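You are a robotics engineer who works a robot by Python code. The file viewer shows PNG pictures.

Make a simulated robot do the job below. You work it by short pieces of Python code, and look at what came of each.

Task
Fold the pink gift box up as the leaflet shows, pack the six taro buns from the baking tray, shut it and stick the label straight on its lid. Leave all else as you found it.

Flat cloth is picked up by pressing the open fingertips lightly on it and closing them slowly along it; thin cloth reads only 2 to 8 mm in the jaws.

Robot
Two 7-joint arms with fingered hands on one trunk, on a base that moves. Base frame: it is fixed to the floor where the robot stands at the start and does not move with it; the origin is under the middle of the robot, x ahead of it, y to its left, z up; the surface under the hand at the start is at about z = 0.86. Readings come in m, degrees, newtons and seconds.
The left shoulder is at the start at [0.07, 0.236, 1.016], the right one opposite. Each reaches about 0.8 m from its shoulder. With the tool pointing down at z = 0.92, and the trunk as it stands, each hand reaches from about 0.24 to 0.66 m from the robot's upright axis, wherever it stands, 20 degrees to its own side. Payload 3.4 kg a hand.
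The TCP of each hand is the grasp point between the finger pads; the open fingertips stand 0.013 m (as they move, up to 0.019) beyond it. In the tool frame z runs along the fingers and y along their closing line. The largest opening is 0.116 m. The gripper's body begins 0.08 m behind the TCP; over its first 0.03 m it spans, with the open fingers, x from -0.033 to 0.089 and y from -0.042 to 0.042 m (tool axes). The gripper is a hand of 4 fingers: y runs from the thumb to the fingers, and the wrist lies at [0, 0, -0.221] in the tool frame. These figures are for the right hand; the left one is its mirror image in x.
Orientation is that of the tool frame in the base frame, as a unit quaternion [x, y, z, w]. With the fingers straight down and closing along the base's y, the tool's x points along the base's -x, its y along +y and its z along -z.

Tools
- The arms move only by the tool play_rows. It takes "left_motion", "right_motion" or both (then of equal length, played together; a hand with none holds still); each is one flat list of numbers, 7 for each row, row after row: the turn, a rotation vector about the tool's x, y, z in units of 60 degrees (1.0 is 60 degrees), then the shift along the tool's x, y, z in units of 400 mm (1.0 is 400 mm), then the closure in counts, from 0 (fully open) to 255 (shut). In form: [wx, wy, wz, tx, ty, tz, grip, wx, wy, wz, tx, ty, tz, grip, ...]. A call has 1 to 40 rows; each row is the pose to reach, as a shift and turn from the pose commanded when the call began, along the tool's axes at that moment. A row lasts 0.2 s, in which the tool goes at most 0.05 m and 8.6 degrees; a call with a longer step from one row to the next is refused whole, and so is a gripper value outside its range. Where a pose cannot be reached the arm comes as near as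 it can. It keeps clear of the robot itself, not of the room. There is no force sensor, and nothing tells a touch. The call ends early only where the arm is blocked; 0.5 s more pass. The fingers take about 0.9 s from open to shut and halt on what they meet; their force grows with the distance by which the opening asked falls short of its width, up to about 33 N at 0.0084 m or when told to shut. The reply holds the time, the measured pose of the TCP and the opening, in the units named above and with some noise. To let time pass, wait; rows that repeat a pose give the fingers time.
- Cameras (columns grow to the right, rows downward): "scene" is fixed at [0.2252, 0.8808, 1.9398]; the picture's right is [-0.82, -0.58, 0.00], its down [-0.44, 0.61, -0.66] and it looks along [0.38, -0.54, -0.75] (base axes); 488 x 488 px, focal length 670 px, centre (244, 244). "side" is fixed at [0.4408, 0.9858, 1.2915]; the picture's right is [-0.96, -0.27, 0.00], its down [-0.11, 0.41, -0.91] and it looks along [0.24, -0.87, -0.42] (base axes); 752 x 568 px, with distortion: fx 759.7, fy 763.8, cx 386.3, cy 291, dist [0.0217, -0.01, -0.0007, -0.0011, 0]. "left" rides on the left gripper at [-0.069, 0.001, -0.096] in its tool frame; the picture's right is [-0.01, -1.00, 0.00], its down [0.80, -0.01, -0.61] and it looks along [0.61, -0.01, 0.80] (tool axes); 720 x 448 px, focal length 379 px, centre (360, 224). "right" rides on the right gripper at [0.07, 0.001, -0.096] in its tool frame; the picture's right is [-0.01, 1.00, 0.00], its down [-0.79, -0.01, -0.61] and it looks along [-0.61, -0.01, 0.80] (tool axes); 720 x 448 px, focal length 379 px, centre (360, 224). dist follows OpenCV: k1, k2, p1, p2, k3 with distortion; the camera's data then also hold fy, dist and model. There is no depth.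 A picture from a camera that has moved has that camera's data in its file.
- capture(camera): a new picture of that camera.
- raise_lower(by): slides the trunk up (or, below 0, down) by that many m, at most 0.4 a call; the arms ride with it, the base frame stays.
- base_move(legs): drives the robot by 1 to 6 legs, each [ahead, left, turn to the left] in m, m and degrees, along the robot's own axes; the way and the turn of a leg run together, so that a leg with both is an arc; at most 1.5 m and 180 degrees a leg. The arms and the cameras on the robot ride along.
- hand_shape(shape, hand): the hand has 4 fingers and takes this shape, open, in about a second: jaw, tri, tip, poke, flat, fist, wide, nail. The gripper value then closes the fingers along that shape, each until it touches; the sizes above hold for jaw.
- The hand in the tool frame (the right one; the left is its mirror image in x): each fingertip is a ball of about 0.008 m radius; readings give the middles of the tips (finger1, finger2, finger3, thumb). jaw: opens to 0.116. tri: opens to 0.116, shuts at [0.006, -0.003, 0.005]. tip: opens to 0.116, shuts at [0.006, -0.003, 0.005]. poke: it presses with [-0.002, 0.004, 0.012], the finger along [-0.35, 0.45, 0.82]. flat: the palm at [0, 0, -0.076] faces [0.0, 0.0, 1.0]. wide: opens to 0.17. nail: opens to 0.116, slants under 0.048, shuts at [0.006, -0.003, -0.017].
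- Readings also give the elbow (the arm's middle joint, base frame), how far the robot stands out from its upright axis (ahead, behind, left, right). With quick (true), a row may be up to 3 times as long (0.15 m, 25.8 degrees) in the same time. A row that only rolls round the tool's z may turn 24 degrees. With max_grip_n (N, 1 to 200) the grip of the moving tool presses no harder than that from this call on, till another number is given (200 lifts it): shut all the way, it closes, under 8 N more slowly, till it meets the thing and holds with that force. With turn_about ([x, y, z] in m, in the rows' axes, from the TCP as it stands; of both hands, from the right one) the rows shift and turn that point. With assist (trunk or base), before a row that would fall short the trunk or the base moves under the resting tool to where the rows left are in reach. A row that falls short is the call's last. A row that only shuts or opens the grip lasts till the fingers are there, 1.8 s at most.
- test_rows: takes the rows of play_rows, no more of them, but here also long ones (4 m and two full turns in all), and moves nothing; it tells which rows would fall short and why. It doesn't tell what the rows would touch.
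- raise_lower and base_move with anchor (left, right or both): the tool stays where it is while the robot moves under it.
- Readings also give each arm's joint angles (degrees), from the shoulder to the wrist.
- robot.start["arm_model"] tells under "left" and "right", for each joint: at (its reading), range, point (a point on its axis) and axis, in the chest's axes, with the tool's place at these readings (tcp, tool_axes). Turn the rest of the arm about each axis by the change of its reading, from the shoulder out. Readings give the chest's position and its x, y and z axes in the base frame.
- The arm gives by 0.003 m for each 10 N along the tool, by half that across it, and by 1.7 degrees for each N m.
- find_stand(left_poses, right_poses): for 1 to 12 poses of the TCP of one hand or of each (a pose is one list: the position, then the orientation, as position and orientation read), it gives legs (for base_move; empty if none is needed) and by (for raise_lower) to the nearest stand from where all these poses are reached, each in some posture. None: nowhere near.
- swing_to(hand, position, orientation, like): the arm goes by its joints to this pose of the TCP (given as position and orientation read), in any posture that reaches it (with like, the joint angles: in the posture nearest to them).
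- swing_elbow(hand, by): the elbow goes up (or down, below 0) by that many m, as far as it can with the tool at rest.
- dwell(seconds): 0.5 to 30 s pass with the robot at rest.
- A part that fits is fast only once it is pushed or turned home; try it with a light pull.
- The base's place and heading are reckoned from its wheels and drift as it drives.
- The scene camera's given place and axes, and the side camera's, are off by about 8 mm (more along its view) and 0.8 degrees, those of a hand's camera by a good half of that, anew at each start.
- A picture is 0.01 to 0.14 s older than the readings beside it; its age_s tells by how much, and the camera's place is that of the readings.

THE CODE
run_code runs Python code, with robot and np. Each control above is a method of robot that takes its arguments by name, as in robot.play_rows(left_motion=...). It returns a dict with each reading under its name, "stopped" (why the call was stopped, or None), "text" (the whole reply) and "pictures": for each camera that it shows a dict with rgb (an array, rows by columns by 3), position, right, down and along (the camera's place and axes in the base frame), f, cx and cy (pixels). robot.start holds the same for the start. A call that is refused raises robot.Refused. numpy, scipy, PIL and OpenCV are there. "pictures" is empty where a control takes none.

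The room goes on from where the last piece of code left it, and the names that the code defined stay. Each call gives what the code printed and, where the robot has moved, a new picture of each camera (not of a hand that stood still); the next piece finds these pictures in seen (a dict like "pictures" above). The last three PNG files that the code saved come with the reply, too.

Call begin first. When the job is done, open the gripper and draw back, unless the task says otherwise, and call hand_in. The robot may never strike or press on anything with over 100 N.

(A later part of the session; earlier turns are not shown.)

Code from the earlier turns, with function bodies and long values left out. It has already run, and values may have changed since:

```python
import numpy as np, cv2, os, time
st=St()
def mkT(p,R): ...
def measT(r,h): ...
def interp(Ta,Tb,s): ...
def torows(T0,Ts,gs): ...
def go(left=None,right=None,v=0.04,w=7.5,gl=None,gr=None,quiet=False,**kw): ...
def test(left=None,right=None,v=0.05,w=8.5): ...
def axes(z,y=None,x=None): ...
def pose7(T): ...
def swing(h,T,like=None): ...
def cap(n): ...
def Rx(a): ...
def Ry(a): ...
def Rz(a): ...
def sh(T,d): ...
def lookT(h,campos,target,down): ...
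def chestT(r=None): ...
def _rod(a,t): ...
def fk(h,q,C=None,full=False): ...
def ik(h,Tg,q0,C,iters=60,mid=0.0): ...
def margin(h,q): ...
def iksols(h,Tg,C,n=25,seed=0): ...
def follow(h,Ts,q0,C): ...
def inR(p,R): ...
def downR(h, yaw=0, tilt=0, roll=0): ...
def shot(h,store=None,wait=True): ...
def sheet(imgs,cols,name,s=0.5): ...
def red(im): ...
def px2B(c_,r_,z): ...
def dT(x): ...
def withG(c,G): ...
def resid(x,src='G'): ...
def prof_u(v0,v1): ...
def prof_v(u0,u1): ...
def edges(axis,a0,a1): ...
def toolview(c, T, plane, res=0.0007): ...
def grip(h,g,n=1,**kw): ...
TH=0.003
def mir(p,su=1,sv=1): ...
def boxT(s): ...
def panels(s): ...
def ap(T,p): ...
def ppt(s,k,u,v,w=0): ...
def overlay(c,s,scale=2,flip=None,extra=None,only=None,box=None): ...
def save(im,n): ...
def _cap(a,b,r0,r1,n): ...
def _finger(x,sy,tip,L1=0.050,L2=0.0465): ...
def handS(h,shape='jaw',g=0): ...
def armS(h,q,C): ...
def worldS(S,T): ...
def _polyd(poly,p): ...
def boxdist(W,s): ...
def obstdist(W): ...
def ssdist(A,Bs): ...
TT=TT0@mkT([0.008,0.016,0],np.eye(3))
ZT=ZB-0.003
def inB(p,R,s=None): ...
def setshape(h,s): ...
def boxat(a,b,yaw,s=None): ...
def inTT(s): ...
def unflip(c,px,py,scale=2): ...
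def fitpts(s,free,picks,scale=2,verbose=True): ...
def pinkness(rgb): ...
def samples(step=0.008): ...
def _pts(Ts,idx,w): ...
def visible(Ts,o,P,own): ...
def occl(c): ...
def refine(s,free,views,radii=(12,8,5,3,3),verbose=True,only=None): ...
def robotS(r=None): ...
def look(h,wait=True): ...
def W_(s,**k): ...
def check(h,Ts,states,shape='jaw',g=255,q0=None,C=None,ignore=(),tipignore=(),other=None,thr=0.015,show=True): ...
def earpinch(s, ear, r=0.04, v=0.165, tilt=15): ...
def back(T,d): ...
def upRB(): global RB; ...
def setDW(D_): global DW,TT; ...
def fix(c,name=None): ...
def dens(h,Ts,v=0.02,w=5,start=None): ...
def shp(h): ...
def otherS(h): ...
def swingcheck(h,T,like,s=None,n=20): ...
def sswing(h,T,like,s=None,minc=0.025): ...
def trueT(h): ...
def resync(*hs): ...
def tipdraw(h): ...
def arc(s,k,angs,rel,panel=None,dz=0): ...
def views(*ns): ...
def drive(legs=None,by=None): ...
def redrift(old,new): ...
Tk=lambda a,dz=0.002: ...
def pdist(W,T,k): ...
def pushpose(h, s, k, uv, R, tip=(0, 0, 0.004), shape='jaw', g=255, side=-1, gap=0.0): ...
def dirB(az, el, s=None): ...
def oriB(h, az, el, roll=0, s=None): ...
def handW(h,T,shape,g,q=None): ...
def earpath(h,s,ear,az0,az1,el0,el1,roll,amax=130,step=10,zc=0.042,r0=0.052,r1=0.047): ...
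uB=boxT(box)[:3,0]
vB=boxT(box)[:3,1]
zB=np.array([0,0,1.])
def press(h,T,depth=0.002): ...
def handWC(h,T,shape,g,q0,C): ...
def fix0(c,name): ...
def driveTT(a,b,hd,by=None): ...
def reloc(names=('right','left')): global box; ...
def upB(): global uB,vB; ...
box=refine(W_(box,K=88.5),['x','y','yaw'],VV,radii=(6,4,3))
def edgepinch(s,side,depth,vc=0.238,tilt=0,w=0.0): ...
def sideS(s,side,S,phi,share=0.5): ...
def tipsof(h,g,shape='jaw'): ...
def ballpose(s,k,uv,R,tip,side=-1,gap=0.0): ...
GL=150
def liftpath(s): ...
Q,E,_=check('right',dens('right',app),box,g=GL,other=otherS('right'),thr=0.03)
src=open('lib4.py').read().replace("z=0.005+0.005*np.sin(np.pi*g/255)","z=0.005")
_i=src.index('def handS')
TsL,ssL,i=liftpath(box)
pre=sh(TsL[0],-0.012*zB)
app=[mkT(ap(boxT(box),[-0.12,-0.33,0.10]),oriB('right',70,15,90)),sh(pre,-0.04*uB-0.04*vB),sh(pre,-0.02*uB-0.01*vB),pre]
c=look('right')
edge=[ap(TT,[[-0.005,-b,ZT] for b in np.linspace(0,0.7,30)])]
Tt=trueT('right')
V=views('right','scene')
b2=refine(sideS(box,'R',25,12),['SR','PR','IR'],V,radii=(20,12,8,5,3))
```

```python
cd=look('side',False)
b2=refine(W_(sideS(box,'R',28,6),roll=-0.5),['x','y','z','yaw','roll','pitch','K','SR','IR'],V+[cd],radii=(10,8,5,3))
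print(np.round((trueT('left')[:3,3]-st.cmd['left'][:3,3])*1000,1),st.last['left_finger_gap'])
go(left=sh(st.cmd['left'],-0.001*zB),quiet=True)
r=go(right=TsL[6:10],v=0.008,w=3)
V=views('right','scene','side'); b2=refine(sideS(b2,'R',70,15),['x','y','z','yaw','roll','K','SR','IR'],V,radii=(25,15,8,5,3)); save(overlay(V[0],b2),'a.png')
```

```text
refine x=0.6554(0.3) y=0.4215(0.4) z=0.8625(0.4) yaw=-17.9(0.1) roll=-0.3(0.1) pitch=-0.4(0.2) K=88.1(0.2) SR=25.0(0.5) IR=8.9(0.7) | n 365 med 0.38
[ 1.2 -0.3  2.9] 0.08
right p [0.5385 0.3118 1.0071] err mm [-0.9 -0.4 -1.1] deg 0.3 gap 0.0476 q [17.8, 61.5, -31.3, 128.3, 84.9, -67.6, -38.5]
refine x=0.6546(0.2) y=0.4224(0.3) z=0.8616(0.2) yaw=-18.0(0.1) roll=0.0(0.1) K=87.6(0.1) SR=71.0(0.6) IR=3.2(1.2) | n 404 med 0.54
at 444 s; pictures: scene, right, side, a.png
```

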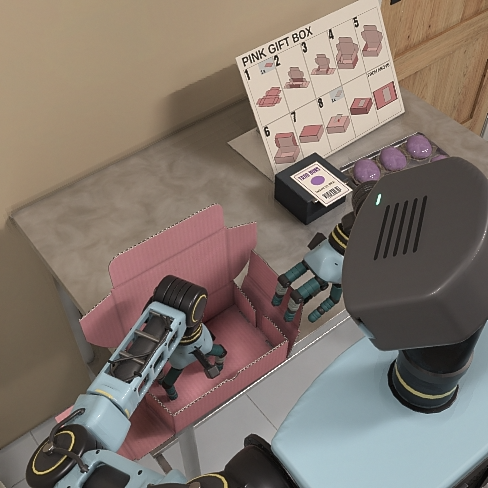

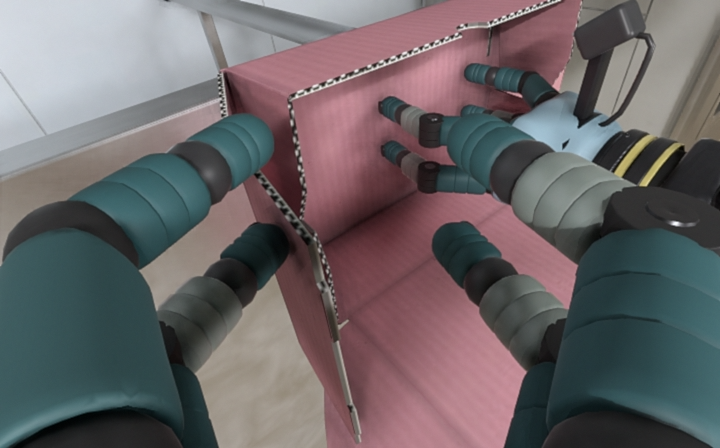

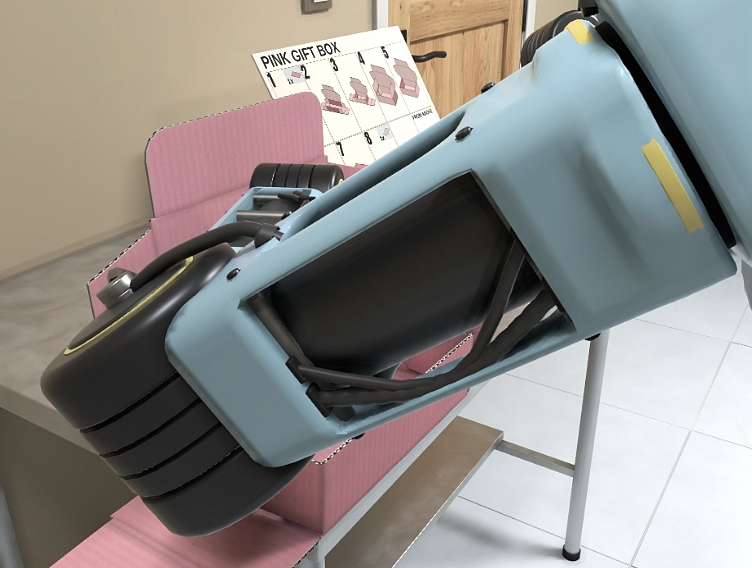

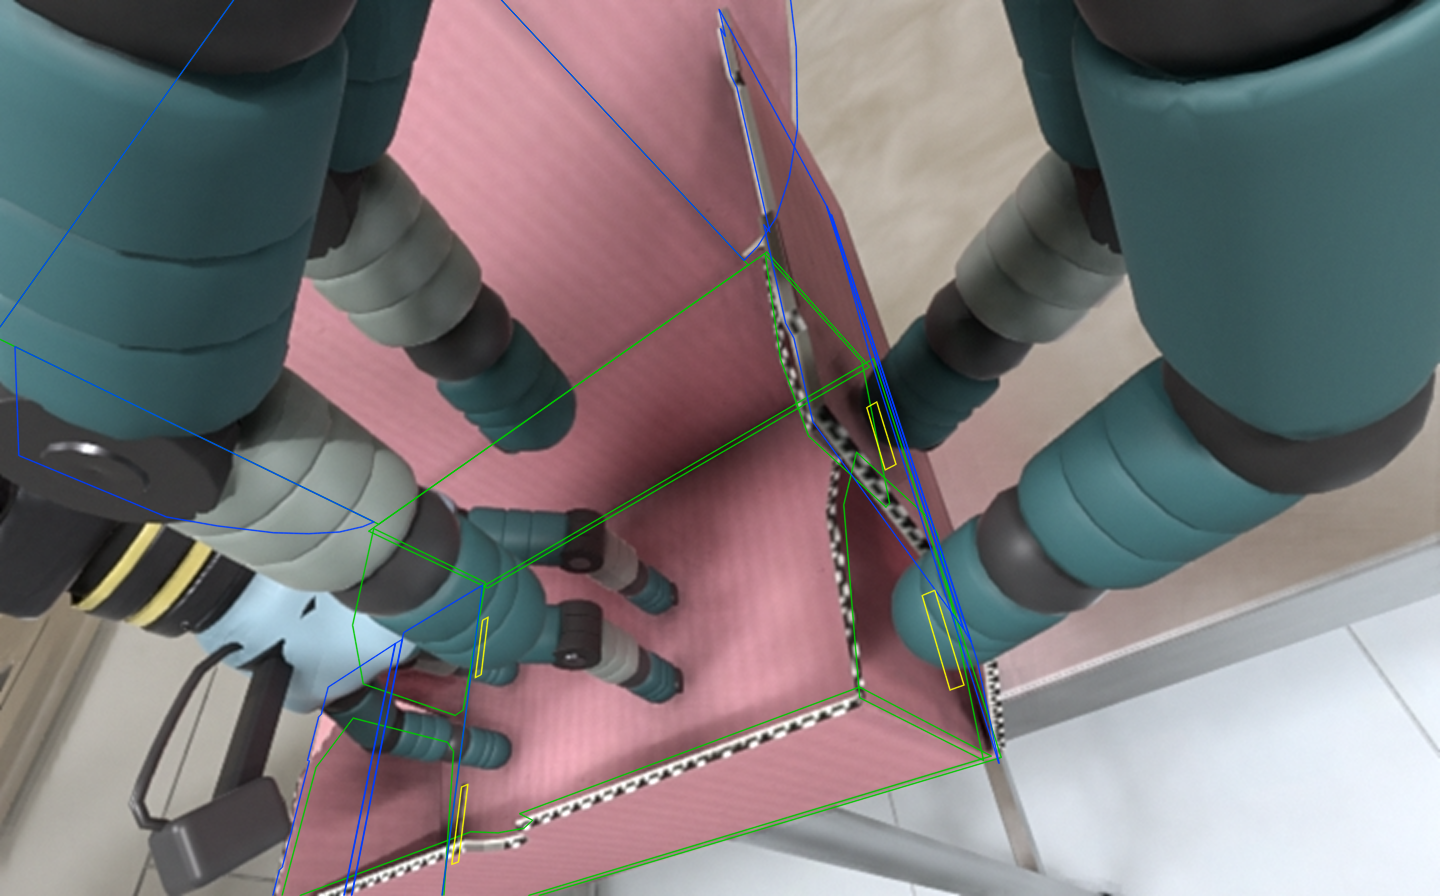

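```python
box=W_(box,x=b2['x'],y=b2['y'],yaw=b2['yaw'],K=87.6); upB()
def hook(S,phi,el,u=-0.055,v=0.254,az=90):
    t=sideS(box,'R',S,phi); return ballpose(t,'IR',(u,-v),oriB('right',az,el,90),tipsof('right',GL)[2]),t
P_=[hook(*a) for a in ((78,13,55),(84,14,58),(88,16,60),(90,22,60),(90,30,60))]
check('right',[p[0] for p in P_],[p[1] for p in P_],g=GL,other=otherS('right'),thr=0.03,tipignore=['IR'])
r=go(right=[p[0] for p in P_],v=0.008,w=3)
V=views('right','scene','left'); b2=refine(sideS(box,'R',90,30),['x','y','yaw','K','F','FR','SR','IR'],V[:2],radii=(15,8,5,3)); save(overlay(V[0],b2),'a.png')
P2=[hook(*a) for a in ((88,14,58),(78,10,55),(66,5,48),(54,2,40),(42,0,35))]
r=go(right=[p[0] for p in P2],v=0.012,w=4)
r=go(right=sh(st.cmd['right'],-0.09*uB+0.02*zB),quiet=True)
V=views('right','scene'); b3=refine(sideS(box,'R',52,2),['x','y','yaw','K','F','FR','SR','IR'],V,radii=(25,15,8,5,3)); save(overlay(V[0],b3),'b.png')
```

```text
IKerr 0.0000 margin 18 q0 [ 28.  55. -39. 125.  83. -75. -39.] q1 [ 45.  49. -57. 124.  78. -75. -26.] elbowmin 124
  near: IR_tip -0.0@4 f3.13, IR 10.8@0 f3.11
right p [0.5588 0.3686 1.0066] err mm [-1.  -1.8 -2.7] deg 0.2 gap 0.0477 q [33.2, 44.2, -44.7, 124.8, 72.7, -82.9, -29.3]
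refine x=0.6556(0.2) y=0.4241(0.2) yaw=-18.4(0.1) K=87.5(0.1) F=88.3(0.2) FR=90.6(1.7) SR=90.2(0.3) IR=13.0(0.9) | n 354 med 0.49
right p [0.5177 0.2427 0.9683] err mm [-0.7 -0.6 -1.6] deg 0.6 gap 0.0473 q [-0.7, 66.1, -19.8, 108.7, 116.6, -63.6, -83.9]
refine x=0.6569(0.2) y=0.4237(0.4) yaw=-18.1(0.1) K=87.9(0.1) F=86.7(0.4) FR=94.5(0.8) SR=50.1(0.3) IR=15.1(0.8) | n 375 med 0.57
at 453 s; pictures: scene, right, side, a.png, b.png
```

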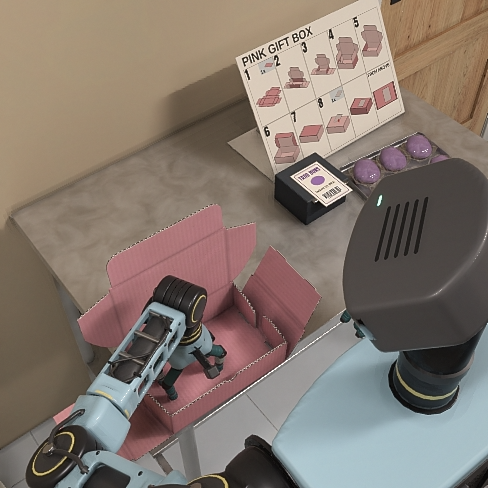

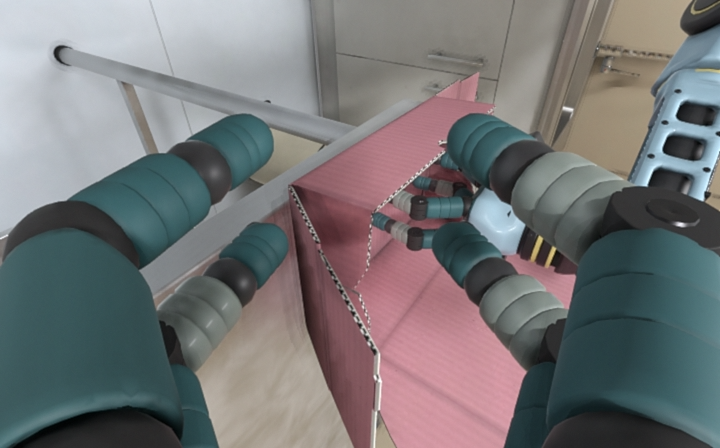

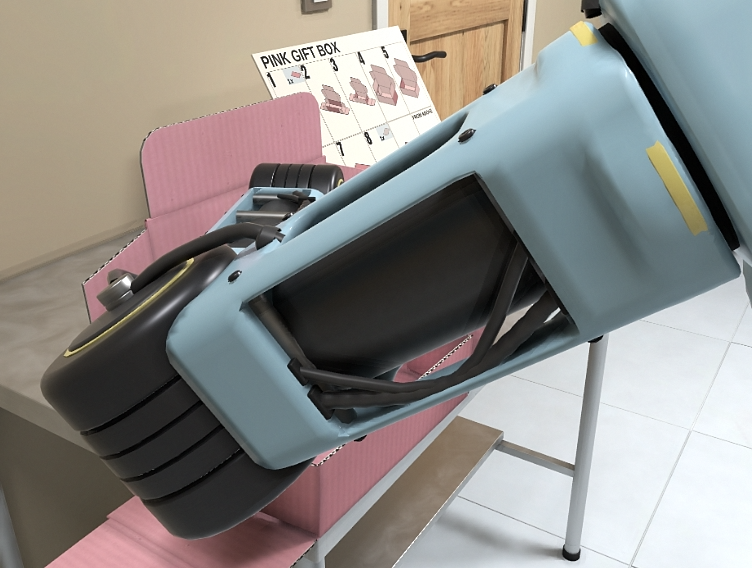

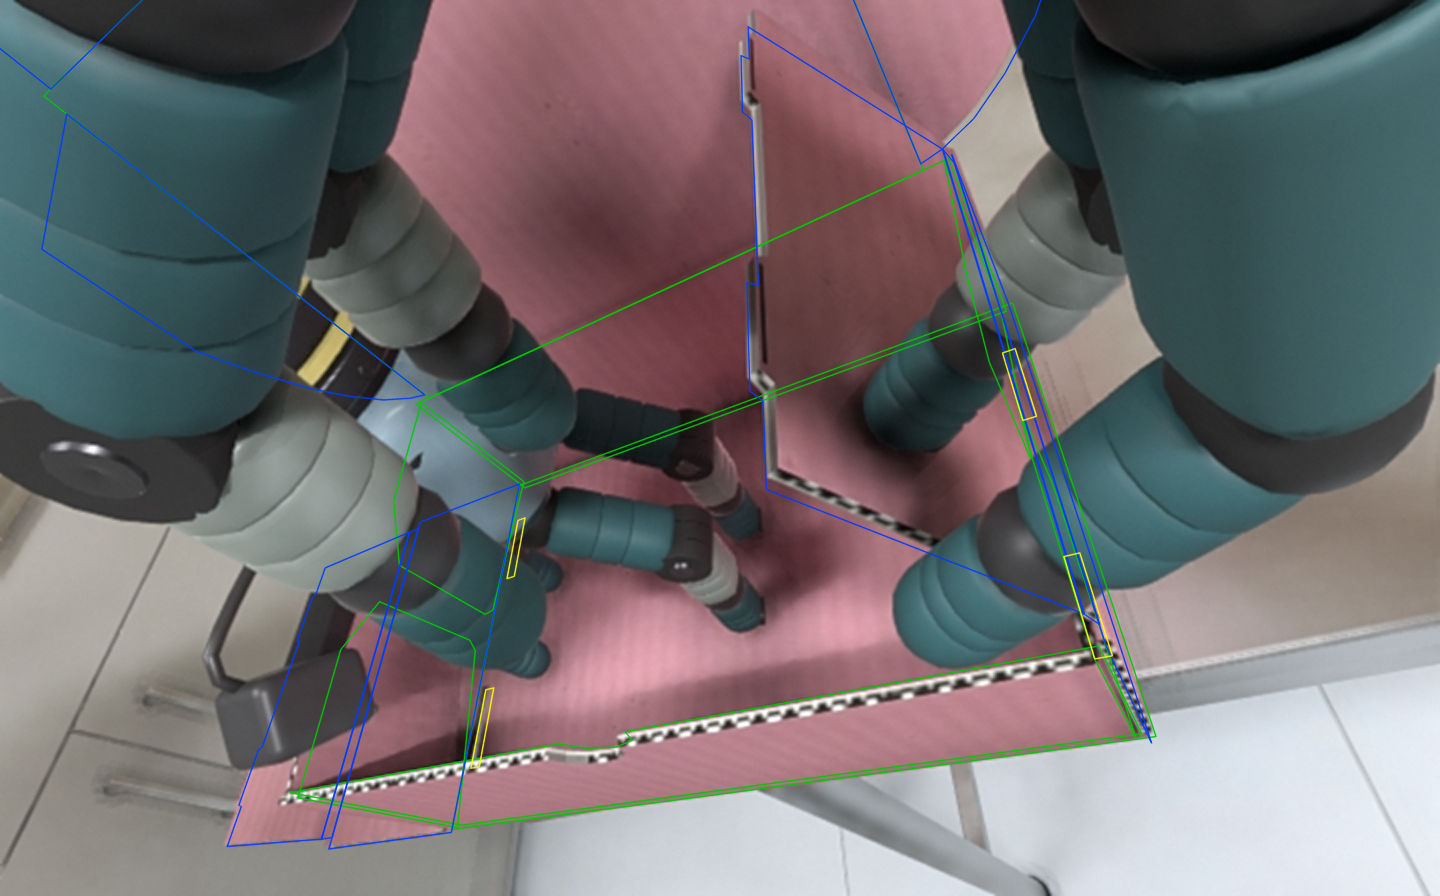

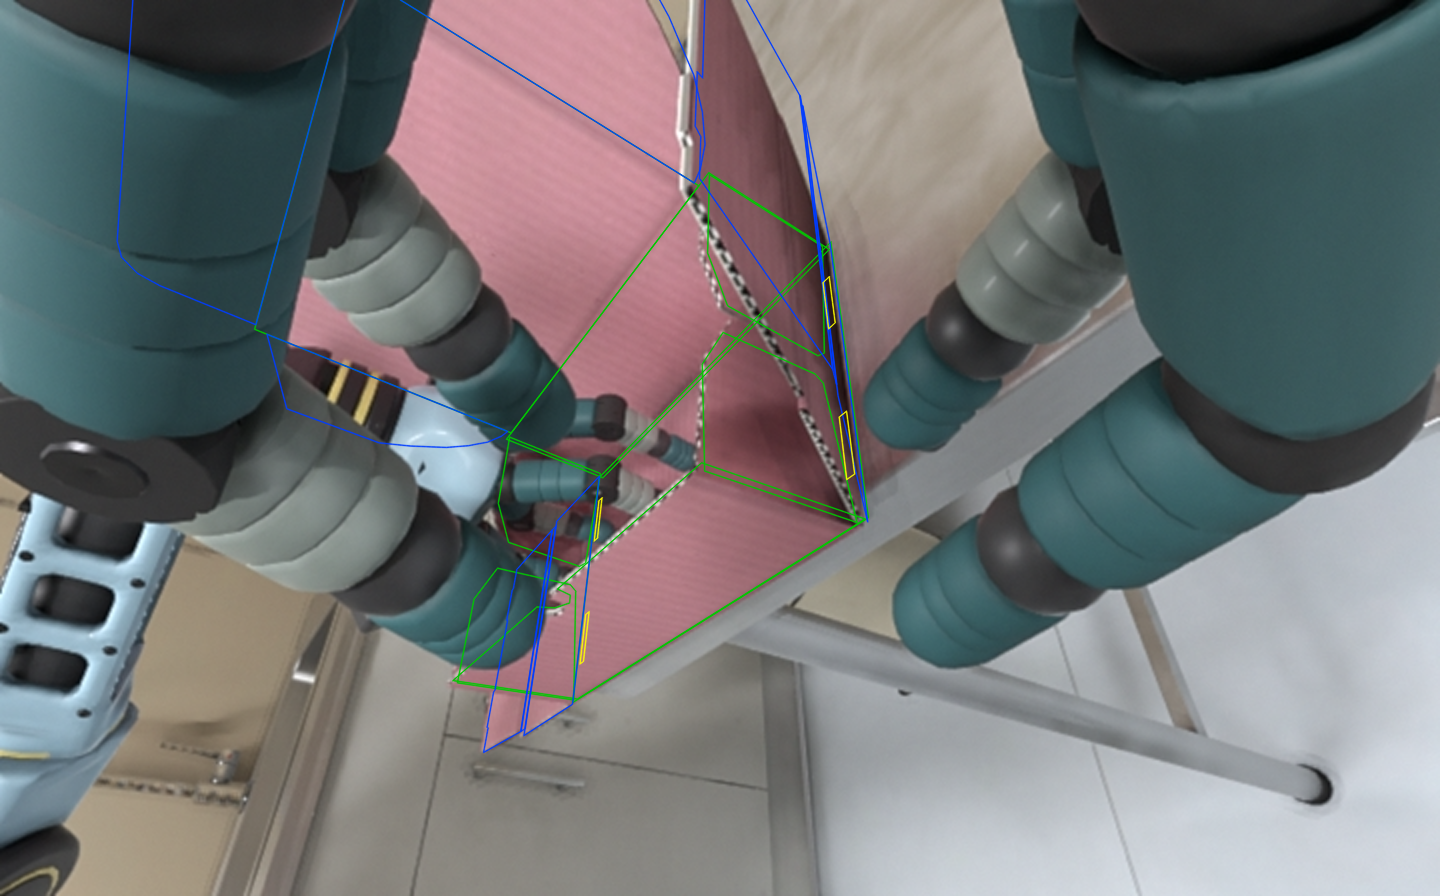

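```python
b3=refine(sideS(b3,'R',59,3),['x','y','yaw','SR','IR'],V,radii=(8,5,3))
box=W_(b3,F=88.3,FR=90,K=87.7); upB()
def g_of(sep): return float(np.clip((0.0655-sep/2)/0.0575*255,0,255))
def wrap(s,side,S,phi,elmin=25,gapA=0.0005,d=None,sA=None,sep=None,u=0.0):
    sv=1 if side=='L' else -1; h='left' if sv>0 else 'right'; t=sideS(s,side,S,phi); Ps=panels(t)
    d=0.044 if d is None else d; sA=np.interp(phi,[0,100,180],[0.045,0.045,0.032]) if sA is None else sA
    Bp=ap(Ps['I'+side],[u,sv*(0.203+d),-TH-0.008]); Ap=ap(Ps['S'+side],[u,sv*(0.123+sA),-TH-0.008-gapA])
    l=(Bp-Ap)@boxT(s)[:3,:3]; el=np.degrees(np.arctan2(-sv*l[1],l[2])); sp=np.linalg.norm(l) if sep is None else sep
    if elmin is not None: el=max(el,elmin)
    R=oriB(h,-90*sv,el,-90*sv,s); yup=dirB(-90*sv,el-90,s)
    return mkT(Bp-yup*sp/2-R[:,2]*0.005,R),g_of(sp),t,el
seq=[(56,2),(62,5),(68,8),(74,11),(80,13),(86,15),(90,20)]+[(90,p) for p in range(30,181,10)]
WR=[wrap(box,'R',S,p) for S,p in seq]
print([(round(w[3]),round(w[1])) for w in WR])
pre=sh(WR[0][0],-0.015*vB-0.004*zB); app=[sh(pre,-0.06*vB+0.02*zB-0.12*uB),sh(pre,-0.03*vB),pre]
Q,E,_=check('right',dens('right',app),box,g=WR[0][1],other=otherS('right'),thr=0.03)
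check('right',[w[0] for w in WR],[w[2] for w in WR],g=[w[1] for w in WR],q0=Q[-1],other=otherS('right'),thr=0.03,tipignore=['IR','SR'])
print('inner wall vs holder',min(boxdist(otherS('right'),w[2])['IR'][0] for w in WR))
print(test(right=app+[w[0] for w in WR])[:300])
```

```text
refine x=0.6565(0.2) y=0.4247(0.3) yaw=-18.5(0.1) SR=59.5(0.4) IR=-3.8(1.1) | n 393 med 0.61
[(25, 115), (25, 114), (25, 113), (25, 112), (25, 111), (25, 111), (25, 110), (25, 109), (25, 110), (30, 111), (36, 114), (42, 118), (48, 123), (54, 129), (60, 137), (65, 143), (70, 152), (75, 162), (80, 173), (84, 186), (89, 200), (93, 215), (96, 231)]
 IKerr 0.0000 margin 20 q0 [-41.  59.  18. 124. 113. -68. -85.] q1 [ 14.  41. -17.  75. 108. -84. -96.] elbowmin 71
  near: table 16.0@12 f3.13, IR 18.8@14 f2.13
 IKerr 0.0000 margin 28 q0 [ 13.  40. -17.  78. 108. -82. -94.] q1 [ 66.  27. -90.  91.  66. -87. -23.] elbowmin 78
  near: IR_tip -0.2@0 f2.13, KR 0.3@22 f2.13, SR_tip 0.5@22 f3.13, IR 2.9@0 f2.11, FR 3.5@22 f4.13, SR 6.2@22 f4.11, PR 18.1@22 f3.8, base 19.5@22 f1.13, table 20.0@0 f3.13, other 27.2@22 , LID 28.1@22 plate, DR 28.2@21 plate
inner wall vs holder 0.017279728137571435
every row is in reach
right fingertips at the last pose, as now bent (base frame): [[0.61, 0.347, 0.887], [0.646, 0.335, 0.886], [0.626, 0.275, 0.893], [0.59, 0.287, 0.893]]
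at 453 s; pictures: scene, side
```

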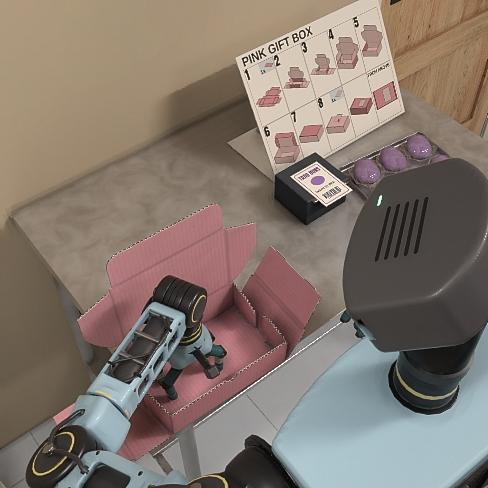

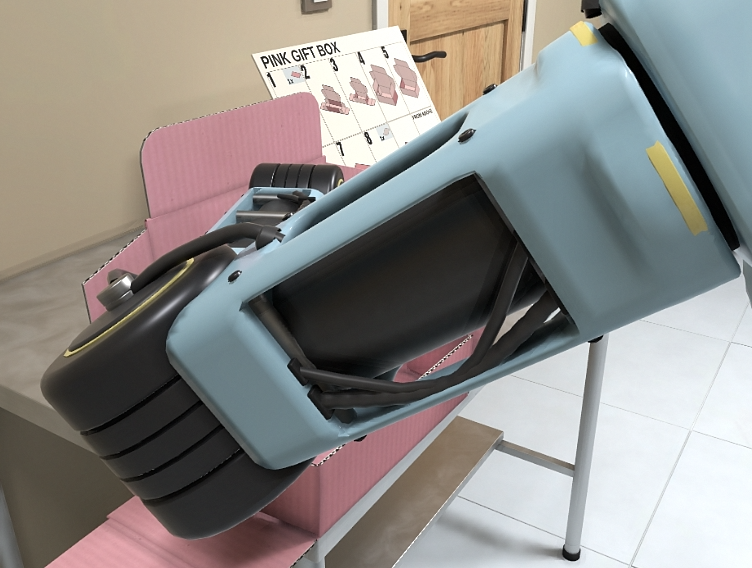

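```python
from scipy.optimize import brentq
def sep_of(g): return 2*(0.0655-0.0575*g/255)
def wrapseq(s,side,seq,g0=112,**kw):
    out=[]; g=g0
    for S,phi in seq:
        w=wrap(s,side,S,phi,**kw)
        if w[1]-g>=7: g=round(w[1])
        if w[3]<=25.01 or abs(w[1]-g)<0.6: w=wrap(s,side,S,phi,sep=sep_of(g),**kw)
        else:
            try: sA=brentq(lambda a:wrap(s,side,S,phi,sA=a,**kw)[1]-g,0.02,0.062); w=wrap(s,side,S,phi,sA=sA,**kw)
            except ValueError: g=round(w[1])
        out.append((w[0],g,w[2],w[3]))
    return out
seq=[(56,0),(62,3),(68,7),(74,11),(80,13),(86,15),(90,20)]+[(90,p) for p in (30,40,50,60,70,80,90,100,110,120,130,140,150,160,165,170,175,180)]
WR=wrapseq(box,'R',seq); print([(s[1],round(w[3]),w[1]) for s,w in zip(seq,WR)])
go(left=sh(st.cmd['left'],-0.001*zB),quiet=True)
grip('right',112,max_grip_n=14)
pre=sh(WR[0][0],-0.015*vB-0.004*zB); app=[sh(pre,-0.06*vB+0.02*zB-0.12*uB),sh(pre,-0.03*vB),pre]
go(right=app,v=0.025,quiet=True); resync('right')
r=go(right=[w[0] for w in WR[:11]],v=0.008,w=3)
V=views('right','scene'); b2=refine(WR[10][2],['x','y','yaw','K','F','SR','PR','IR'],V,radii=(12,8,5,3)); save(overlay(V[0],b2),'a.png')
print(st.last['right_fingertips'])
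```

```text
[(0, 25, 112), (3, 25, 112), (7, 25, 112), (11, 25, 112), (13, 25, 112), (15, 25, 112), (20, 25, 112), (30, 25, 112), (40, 25, 112), (50, 30, 112), (60, 36, 112), (70, 40, 112), (80, 48, 123), (90, 51, 123), (100, 60, 137), (110, 61, 137), (120, 70, 152), (130, 75, 162), (140, 80, 173), (150, 84, 186), (160, 89, 200), (165, 91, 207), (170, 93, 215), (175, 95, 223), (180, 96, 231)]
resync right [-0.9 -1.  -1.3] 0.52
right p [0.6213 0.3171 0.9394] err mm [ 0.9  0.2 -0.4] deg 0.3 gap 0.0655 q [21.8, 41.5, -35.7, 94.8, 96.3, -65.9, -71.3]
refine x=0.6569(0.3) y=0.4265(0.2) yaw=-18.7(0.1) K=87.6(0.1) F=87.2(0.5) SR=87.8(1.4) PR=28.5(14.4) IR=82.7(14.2) | n 217 med 0.36
[[0.0193, 0.0402, 0.0053], [-0.0188, 0.0417, 0.0054], [-0.0191, -0.04, 0.0051], [0.019, -0.0415, 0.0048]]
at 464 s; pictures: scene, right, side, a.png
```

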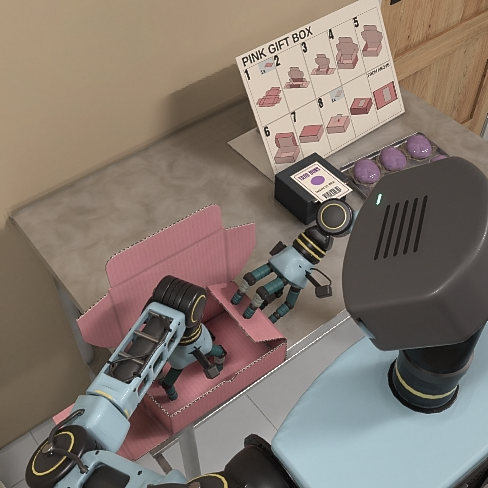

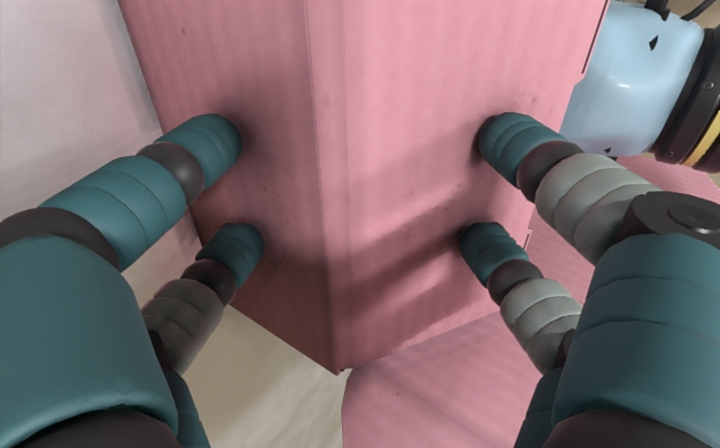

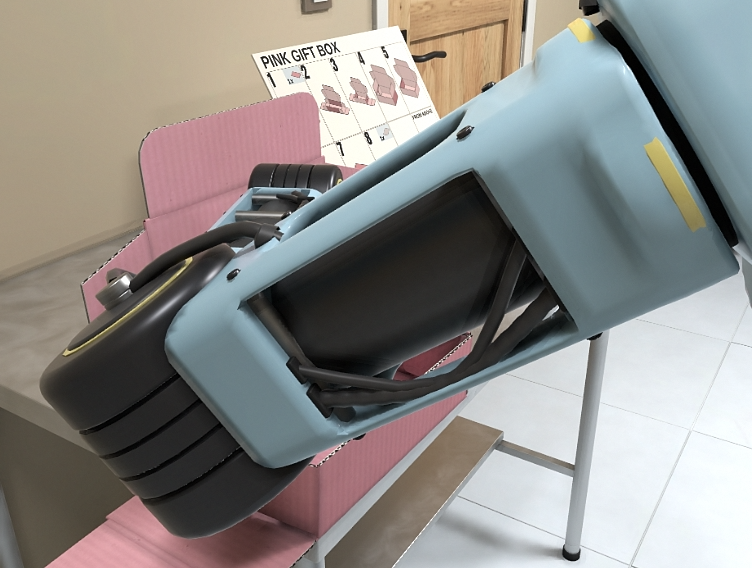

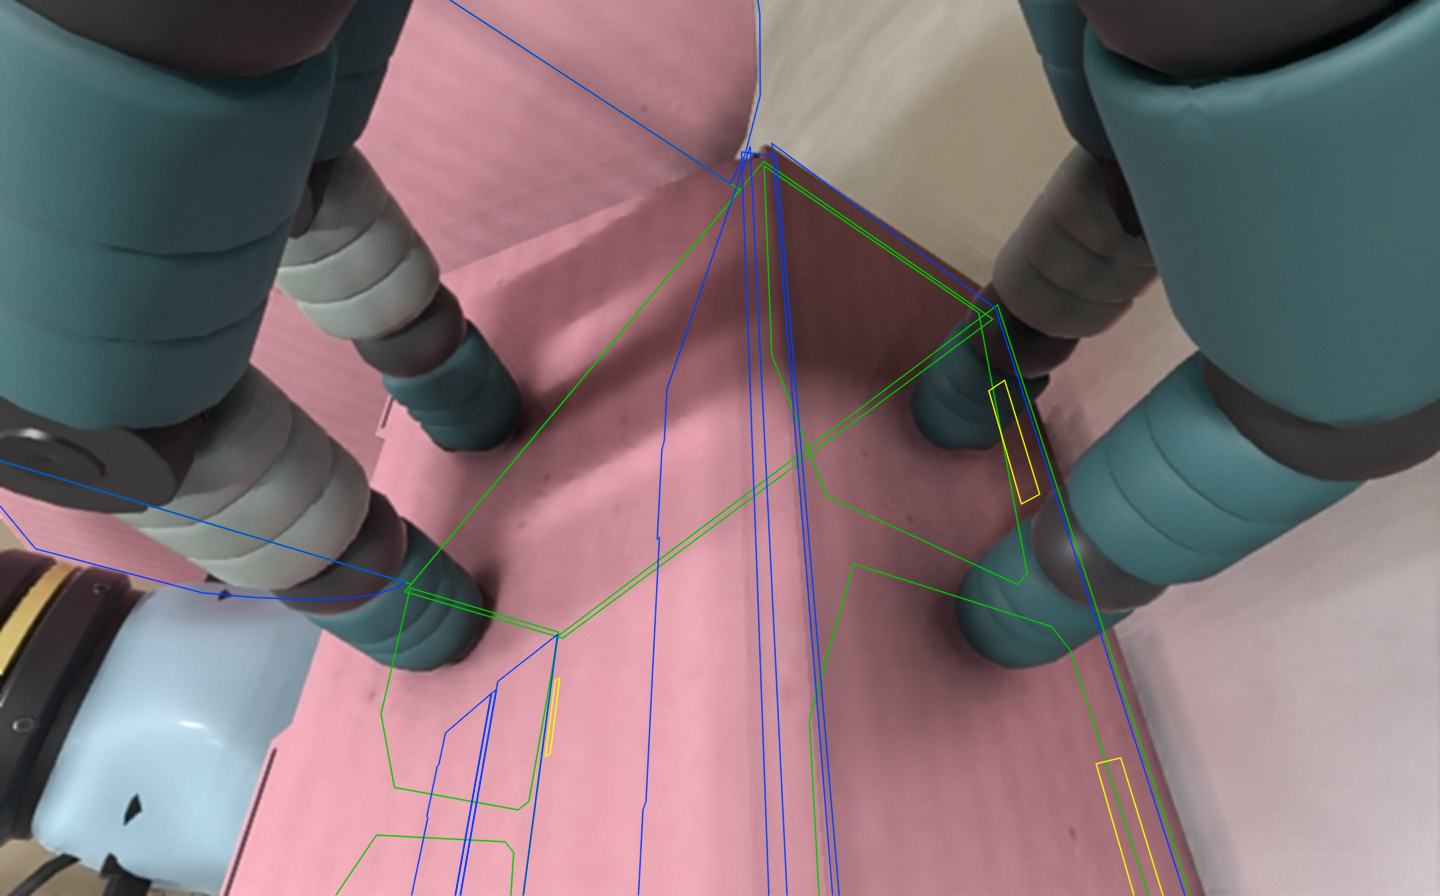

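```python
b2=refine(WR[10][2],['x','y','yaw','K','F','SR'],V,radii=(6,4,3))
box=W_(box,x=b2['x'],y=b2['y'],yaw=b2['yaw']); upB()
WR=wrapseq(box,'R',seq)
def runwrap(h,ws):
    for w in ws:
        T=w[0]; g=w[1]
        if g==st.grip[h]: r=go(**{h:T},v=0.01,w=4,quiet=True)
        else:
            Tm=interp(st.cmd[h],T,0.5); r=robot.play_rows(**{h+'_motion':torows(st.cmd[h],[Tm,T,T],[st.grip[h],g,g])}); st.last=r; st.cmd[h]=T; st.grip[h]=g
        t=np.array(r[h+'_fingertips']); print('g',g,'want %.1f'%(sep_of(g)*500),'y',np.round(t[:,1]*1000,1),'err',np.round((measT(r,h)[:3,3]-T[:3,3])@boxT(box)[:3,:3]*1000,1),r['stopped'])
runwrap('right',WR[11:18])
V=views('right','scene'); b2=refine(WR[17][2],['x','y','yaw','K','F'],V,radii=(6,4,3)); save(overlay(V[0],b2),'a.png'); save(overlay(V[1],b2,5,box=(180,250,330,390)),'b.png')
```

```text
refine x=0.6564(0.3) y=0.4248(0.2) yaw=-18.3(0.1) K=87.6(0.1) F=87.3(0.5) SR=90.4(0.5) | n 220 med 0.34
g 112 want 40.2 y [ 40.2  41.7 -40.  -41.5] err [1.4 0.3 0. ] None
g 123 want 37.8 y [ 32.2  30.5 -31.8 -34.3] err [ 1.3 -0.4  0.1] None
g 123 want 37.8 y [ 43.5  42.4 -38.  -38. ] err [-0.2  0.2 -0. ] None
g 137 want 34.6 y [ 36.   35.7 -35.5 -35. ] err [ 0.9  0.2 -0.8] None
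g 137 want 34.6 y [ 35.   34.3 -35.5 -35. ] err [ 0.4  1.4 -0.5] None
g 152 want 31.2 y [ 31.6  31.8 -31.9 -31.7] err [ 1.3  0.1 -0.1] None
g 162 want 29.0 y [ 29.9  30.1 -29.9 -30.4] err [1.5 2.2 0.8] None
refine x=0.6570(0.4) y=0.4258(0.2) yaw=-17.9(0.2) K=87.4(0.1) F=87.4(0.5) | n 206 med 0.58
at 472 s; pictures: scene, right, side, a.png, b.png
```

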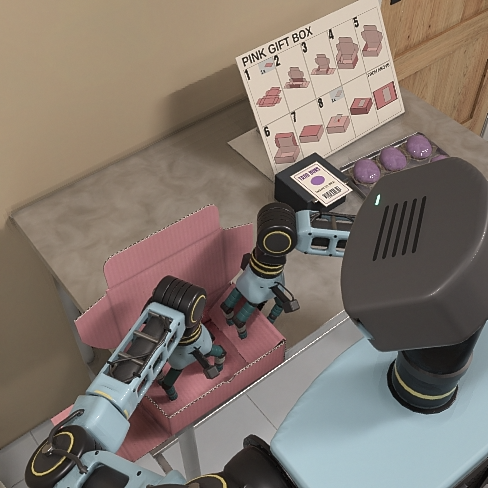

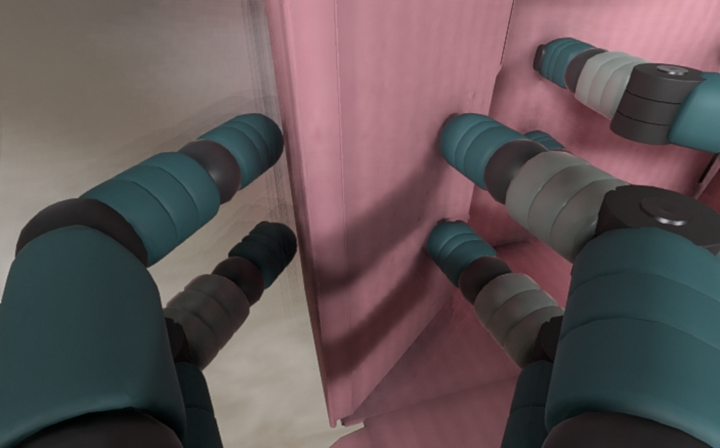

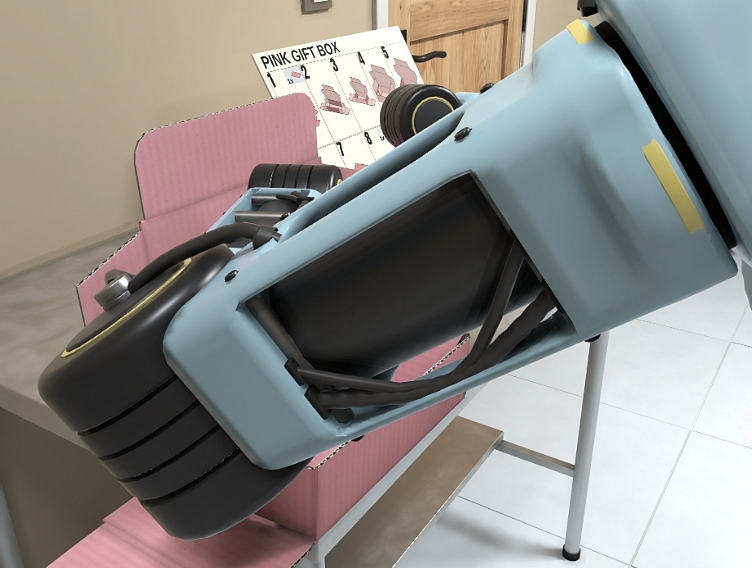

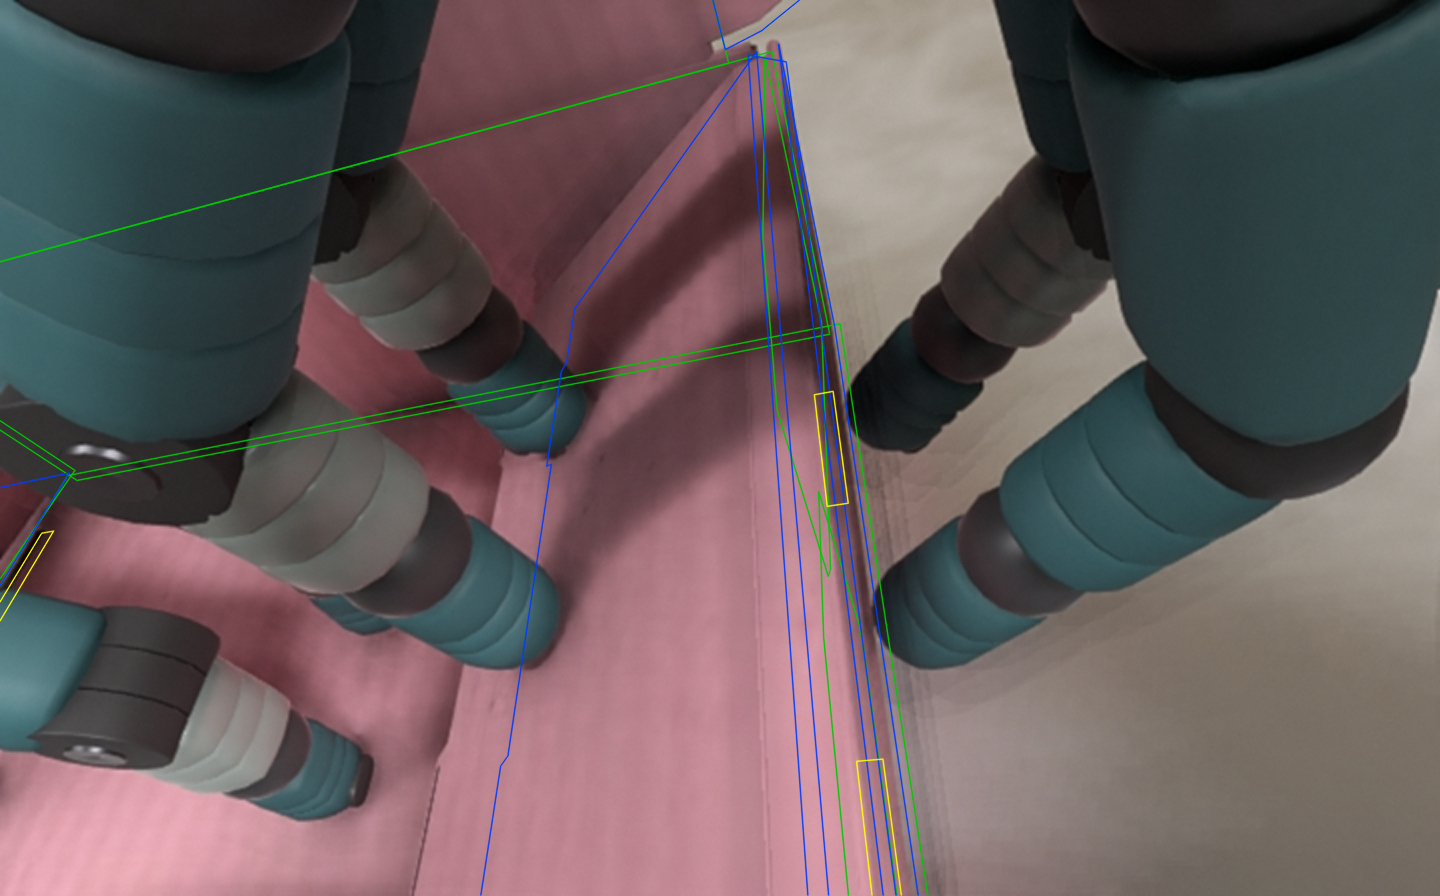

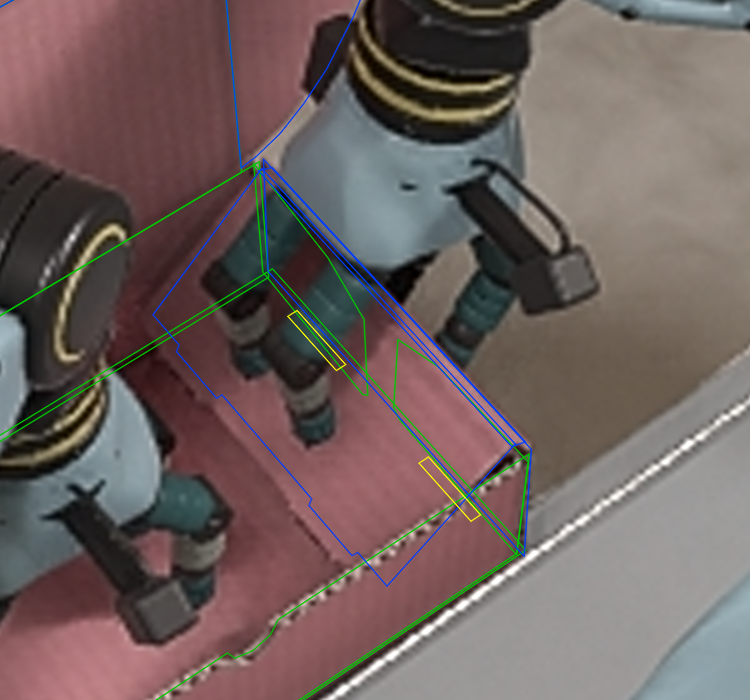

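```python
box=W_(box,x=b2['x'],y=b2['y'],yaw=-18.1); upB()
WR=wrapseq(box,'R',seq)
runwrap('right',WR[18:22])
V=views('right','scene'); save(overlay(V[0],WR[21][2]),'a.png')
runwrap('right',WR[22:])
V=views('right','scene'); save(overlay(V[0],WR[-1][2]),'b.png'); print(st.last['right_fingertips'],st.last['right_finger_gap'])
```

```text
g 173 want 26.5 y [ 26.7  27.6 -28.1 -27.6] err [ 1.4  0.1 -1.2] None
g 186 want 23.6 y [ 19.7  19.8 -19.8 -20. ] err [ 1.2 -1.2 -1.2] None
g 200 want 20.4 y [ 15.8  15.9 -17.  -17.4] err [0.7 1.  0.2] None
g 207 want 18.8 y [ 17.7  16.7 -17.  -17.5] err [ 1.6  3.1 -1.8] None
g 215 want 17.0 y [ 15.6  16.7 -15.4 -16.3] err [ 1.8  4.4 -0.7] None
g 223 want 15.2 y [ 15.6  16.7 -15.4 -16.3] err [1.7 6.2 0.5] None
g 231 want 13.4 y [ 16.2  16.7 -15.4 -16.3] err [0.  5.3 2.4] None
[[0.0195, 0.0162, 0.0014], [-0.0182, 0.0167, 0.0033], [-0.0189, -0.0154, 0.0031], [0.0187, -0.0163, 0.0034]] 0.0241
at 482 s; pictures: scene, right, side, a.png, b.png
```

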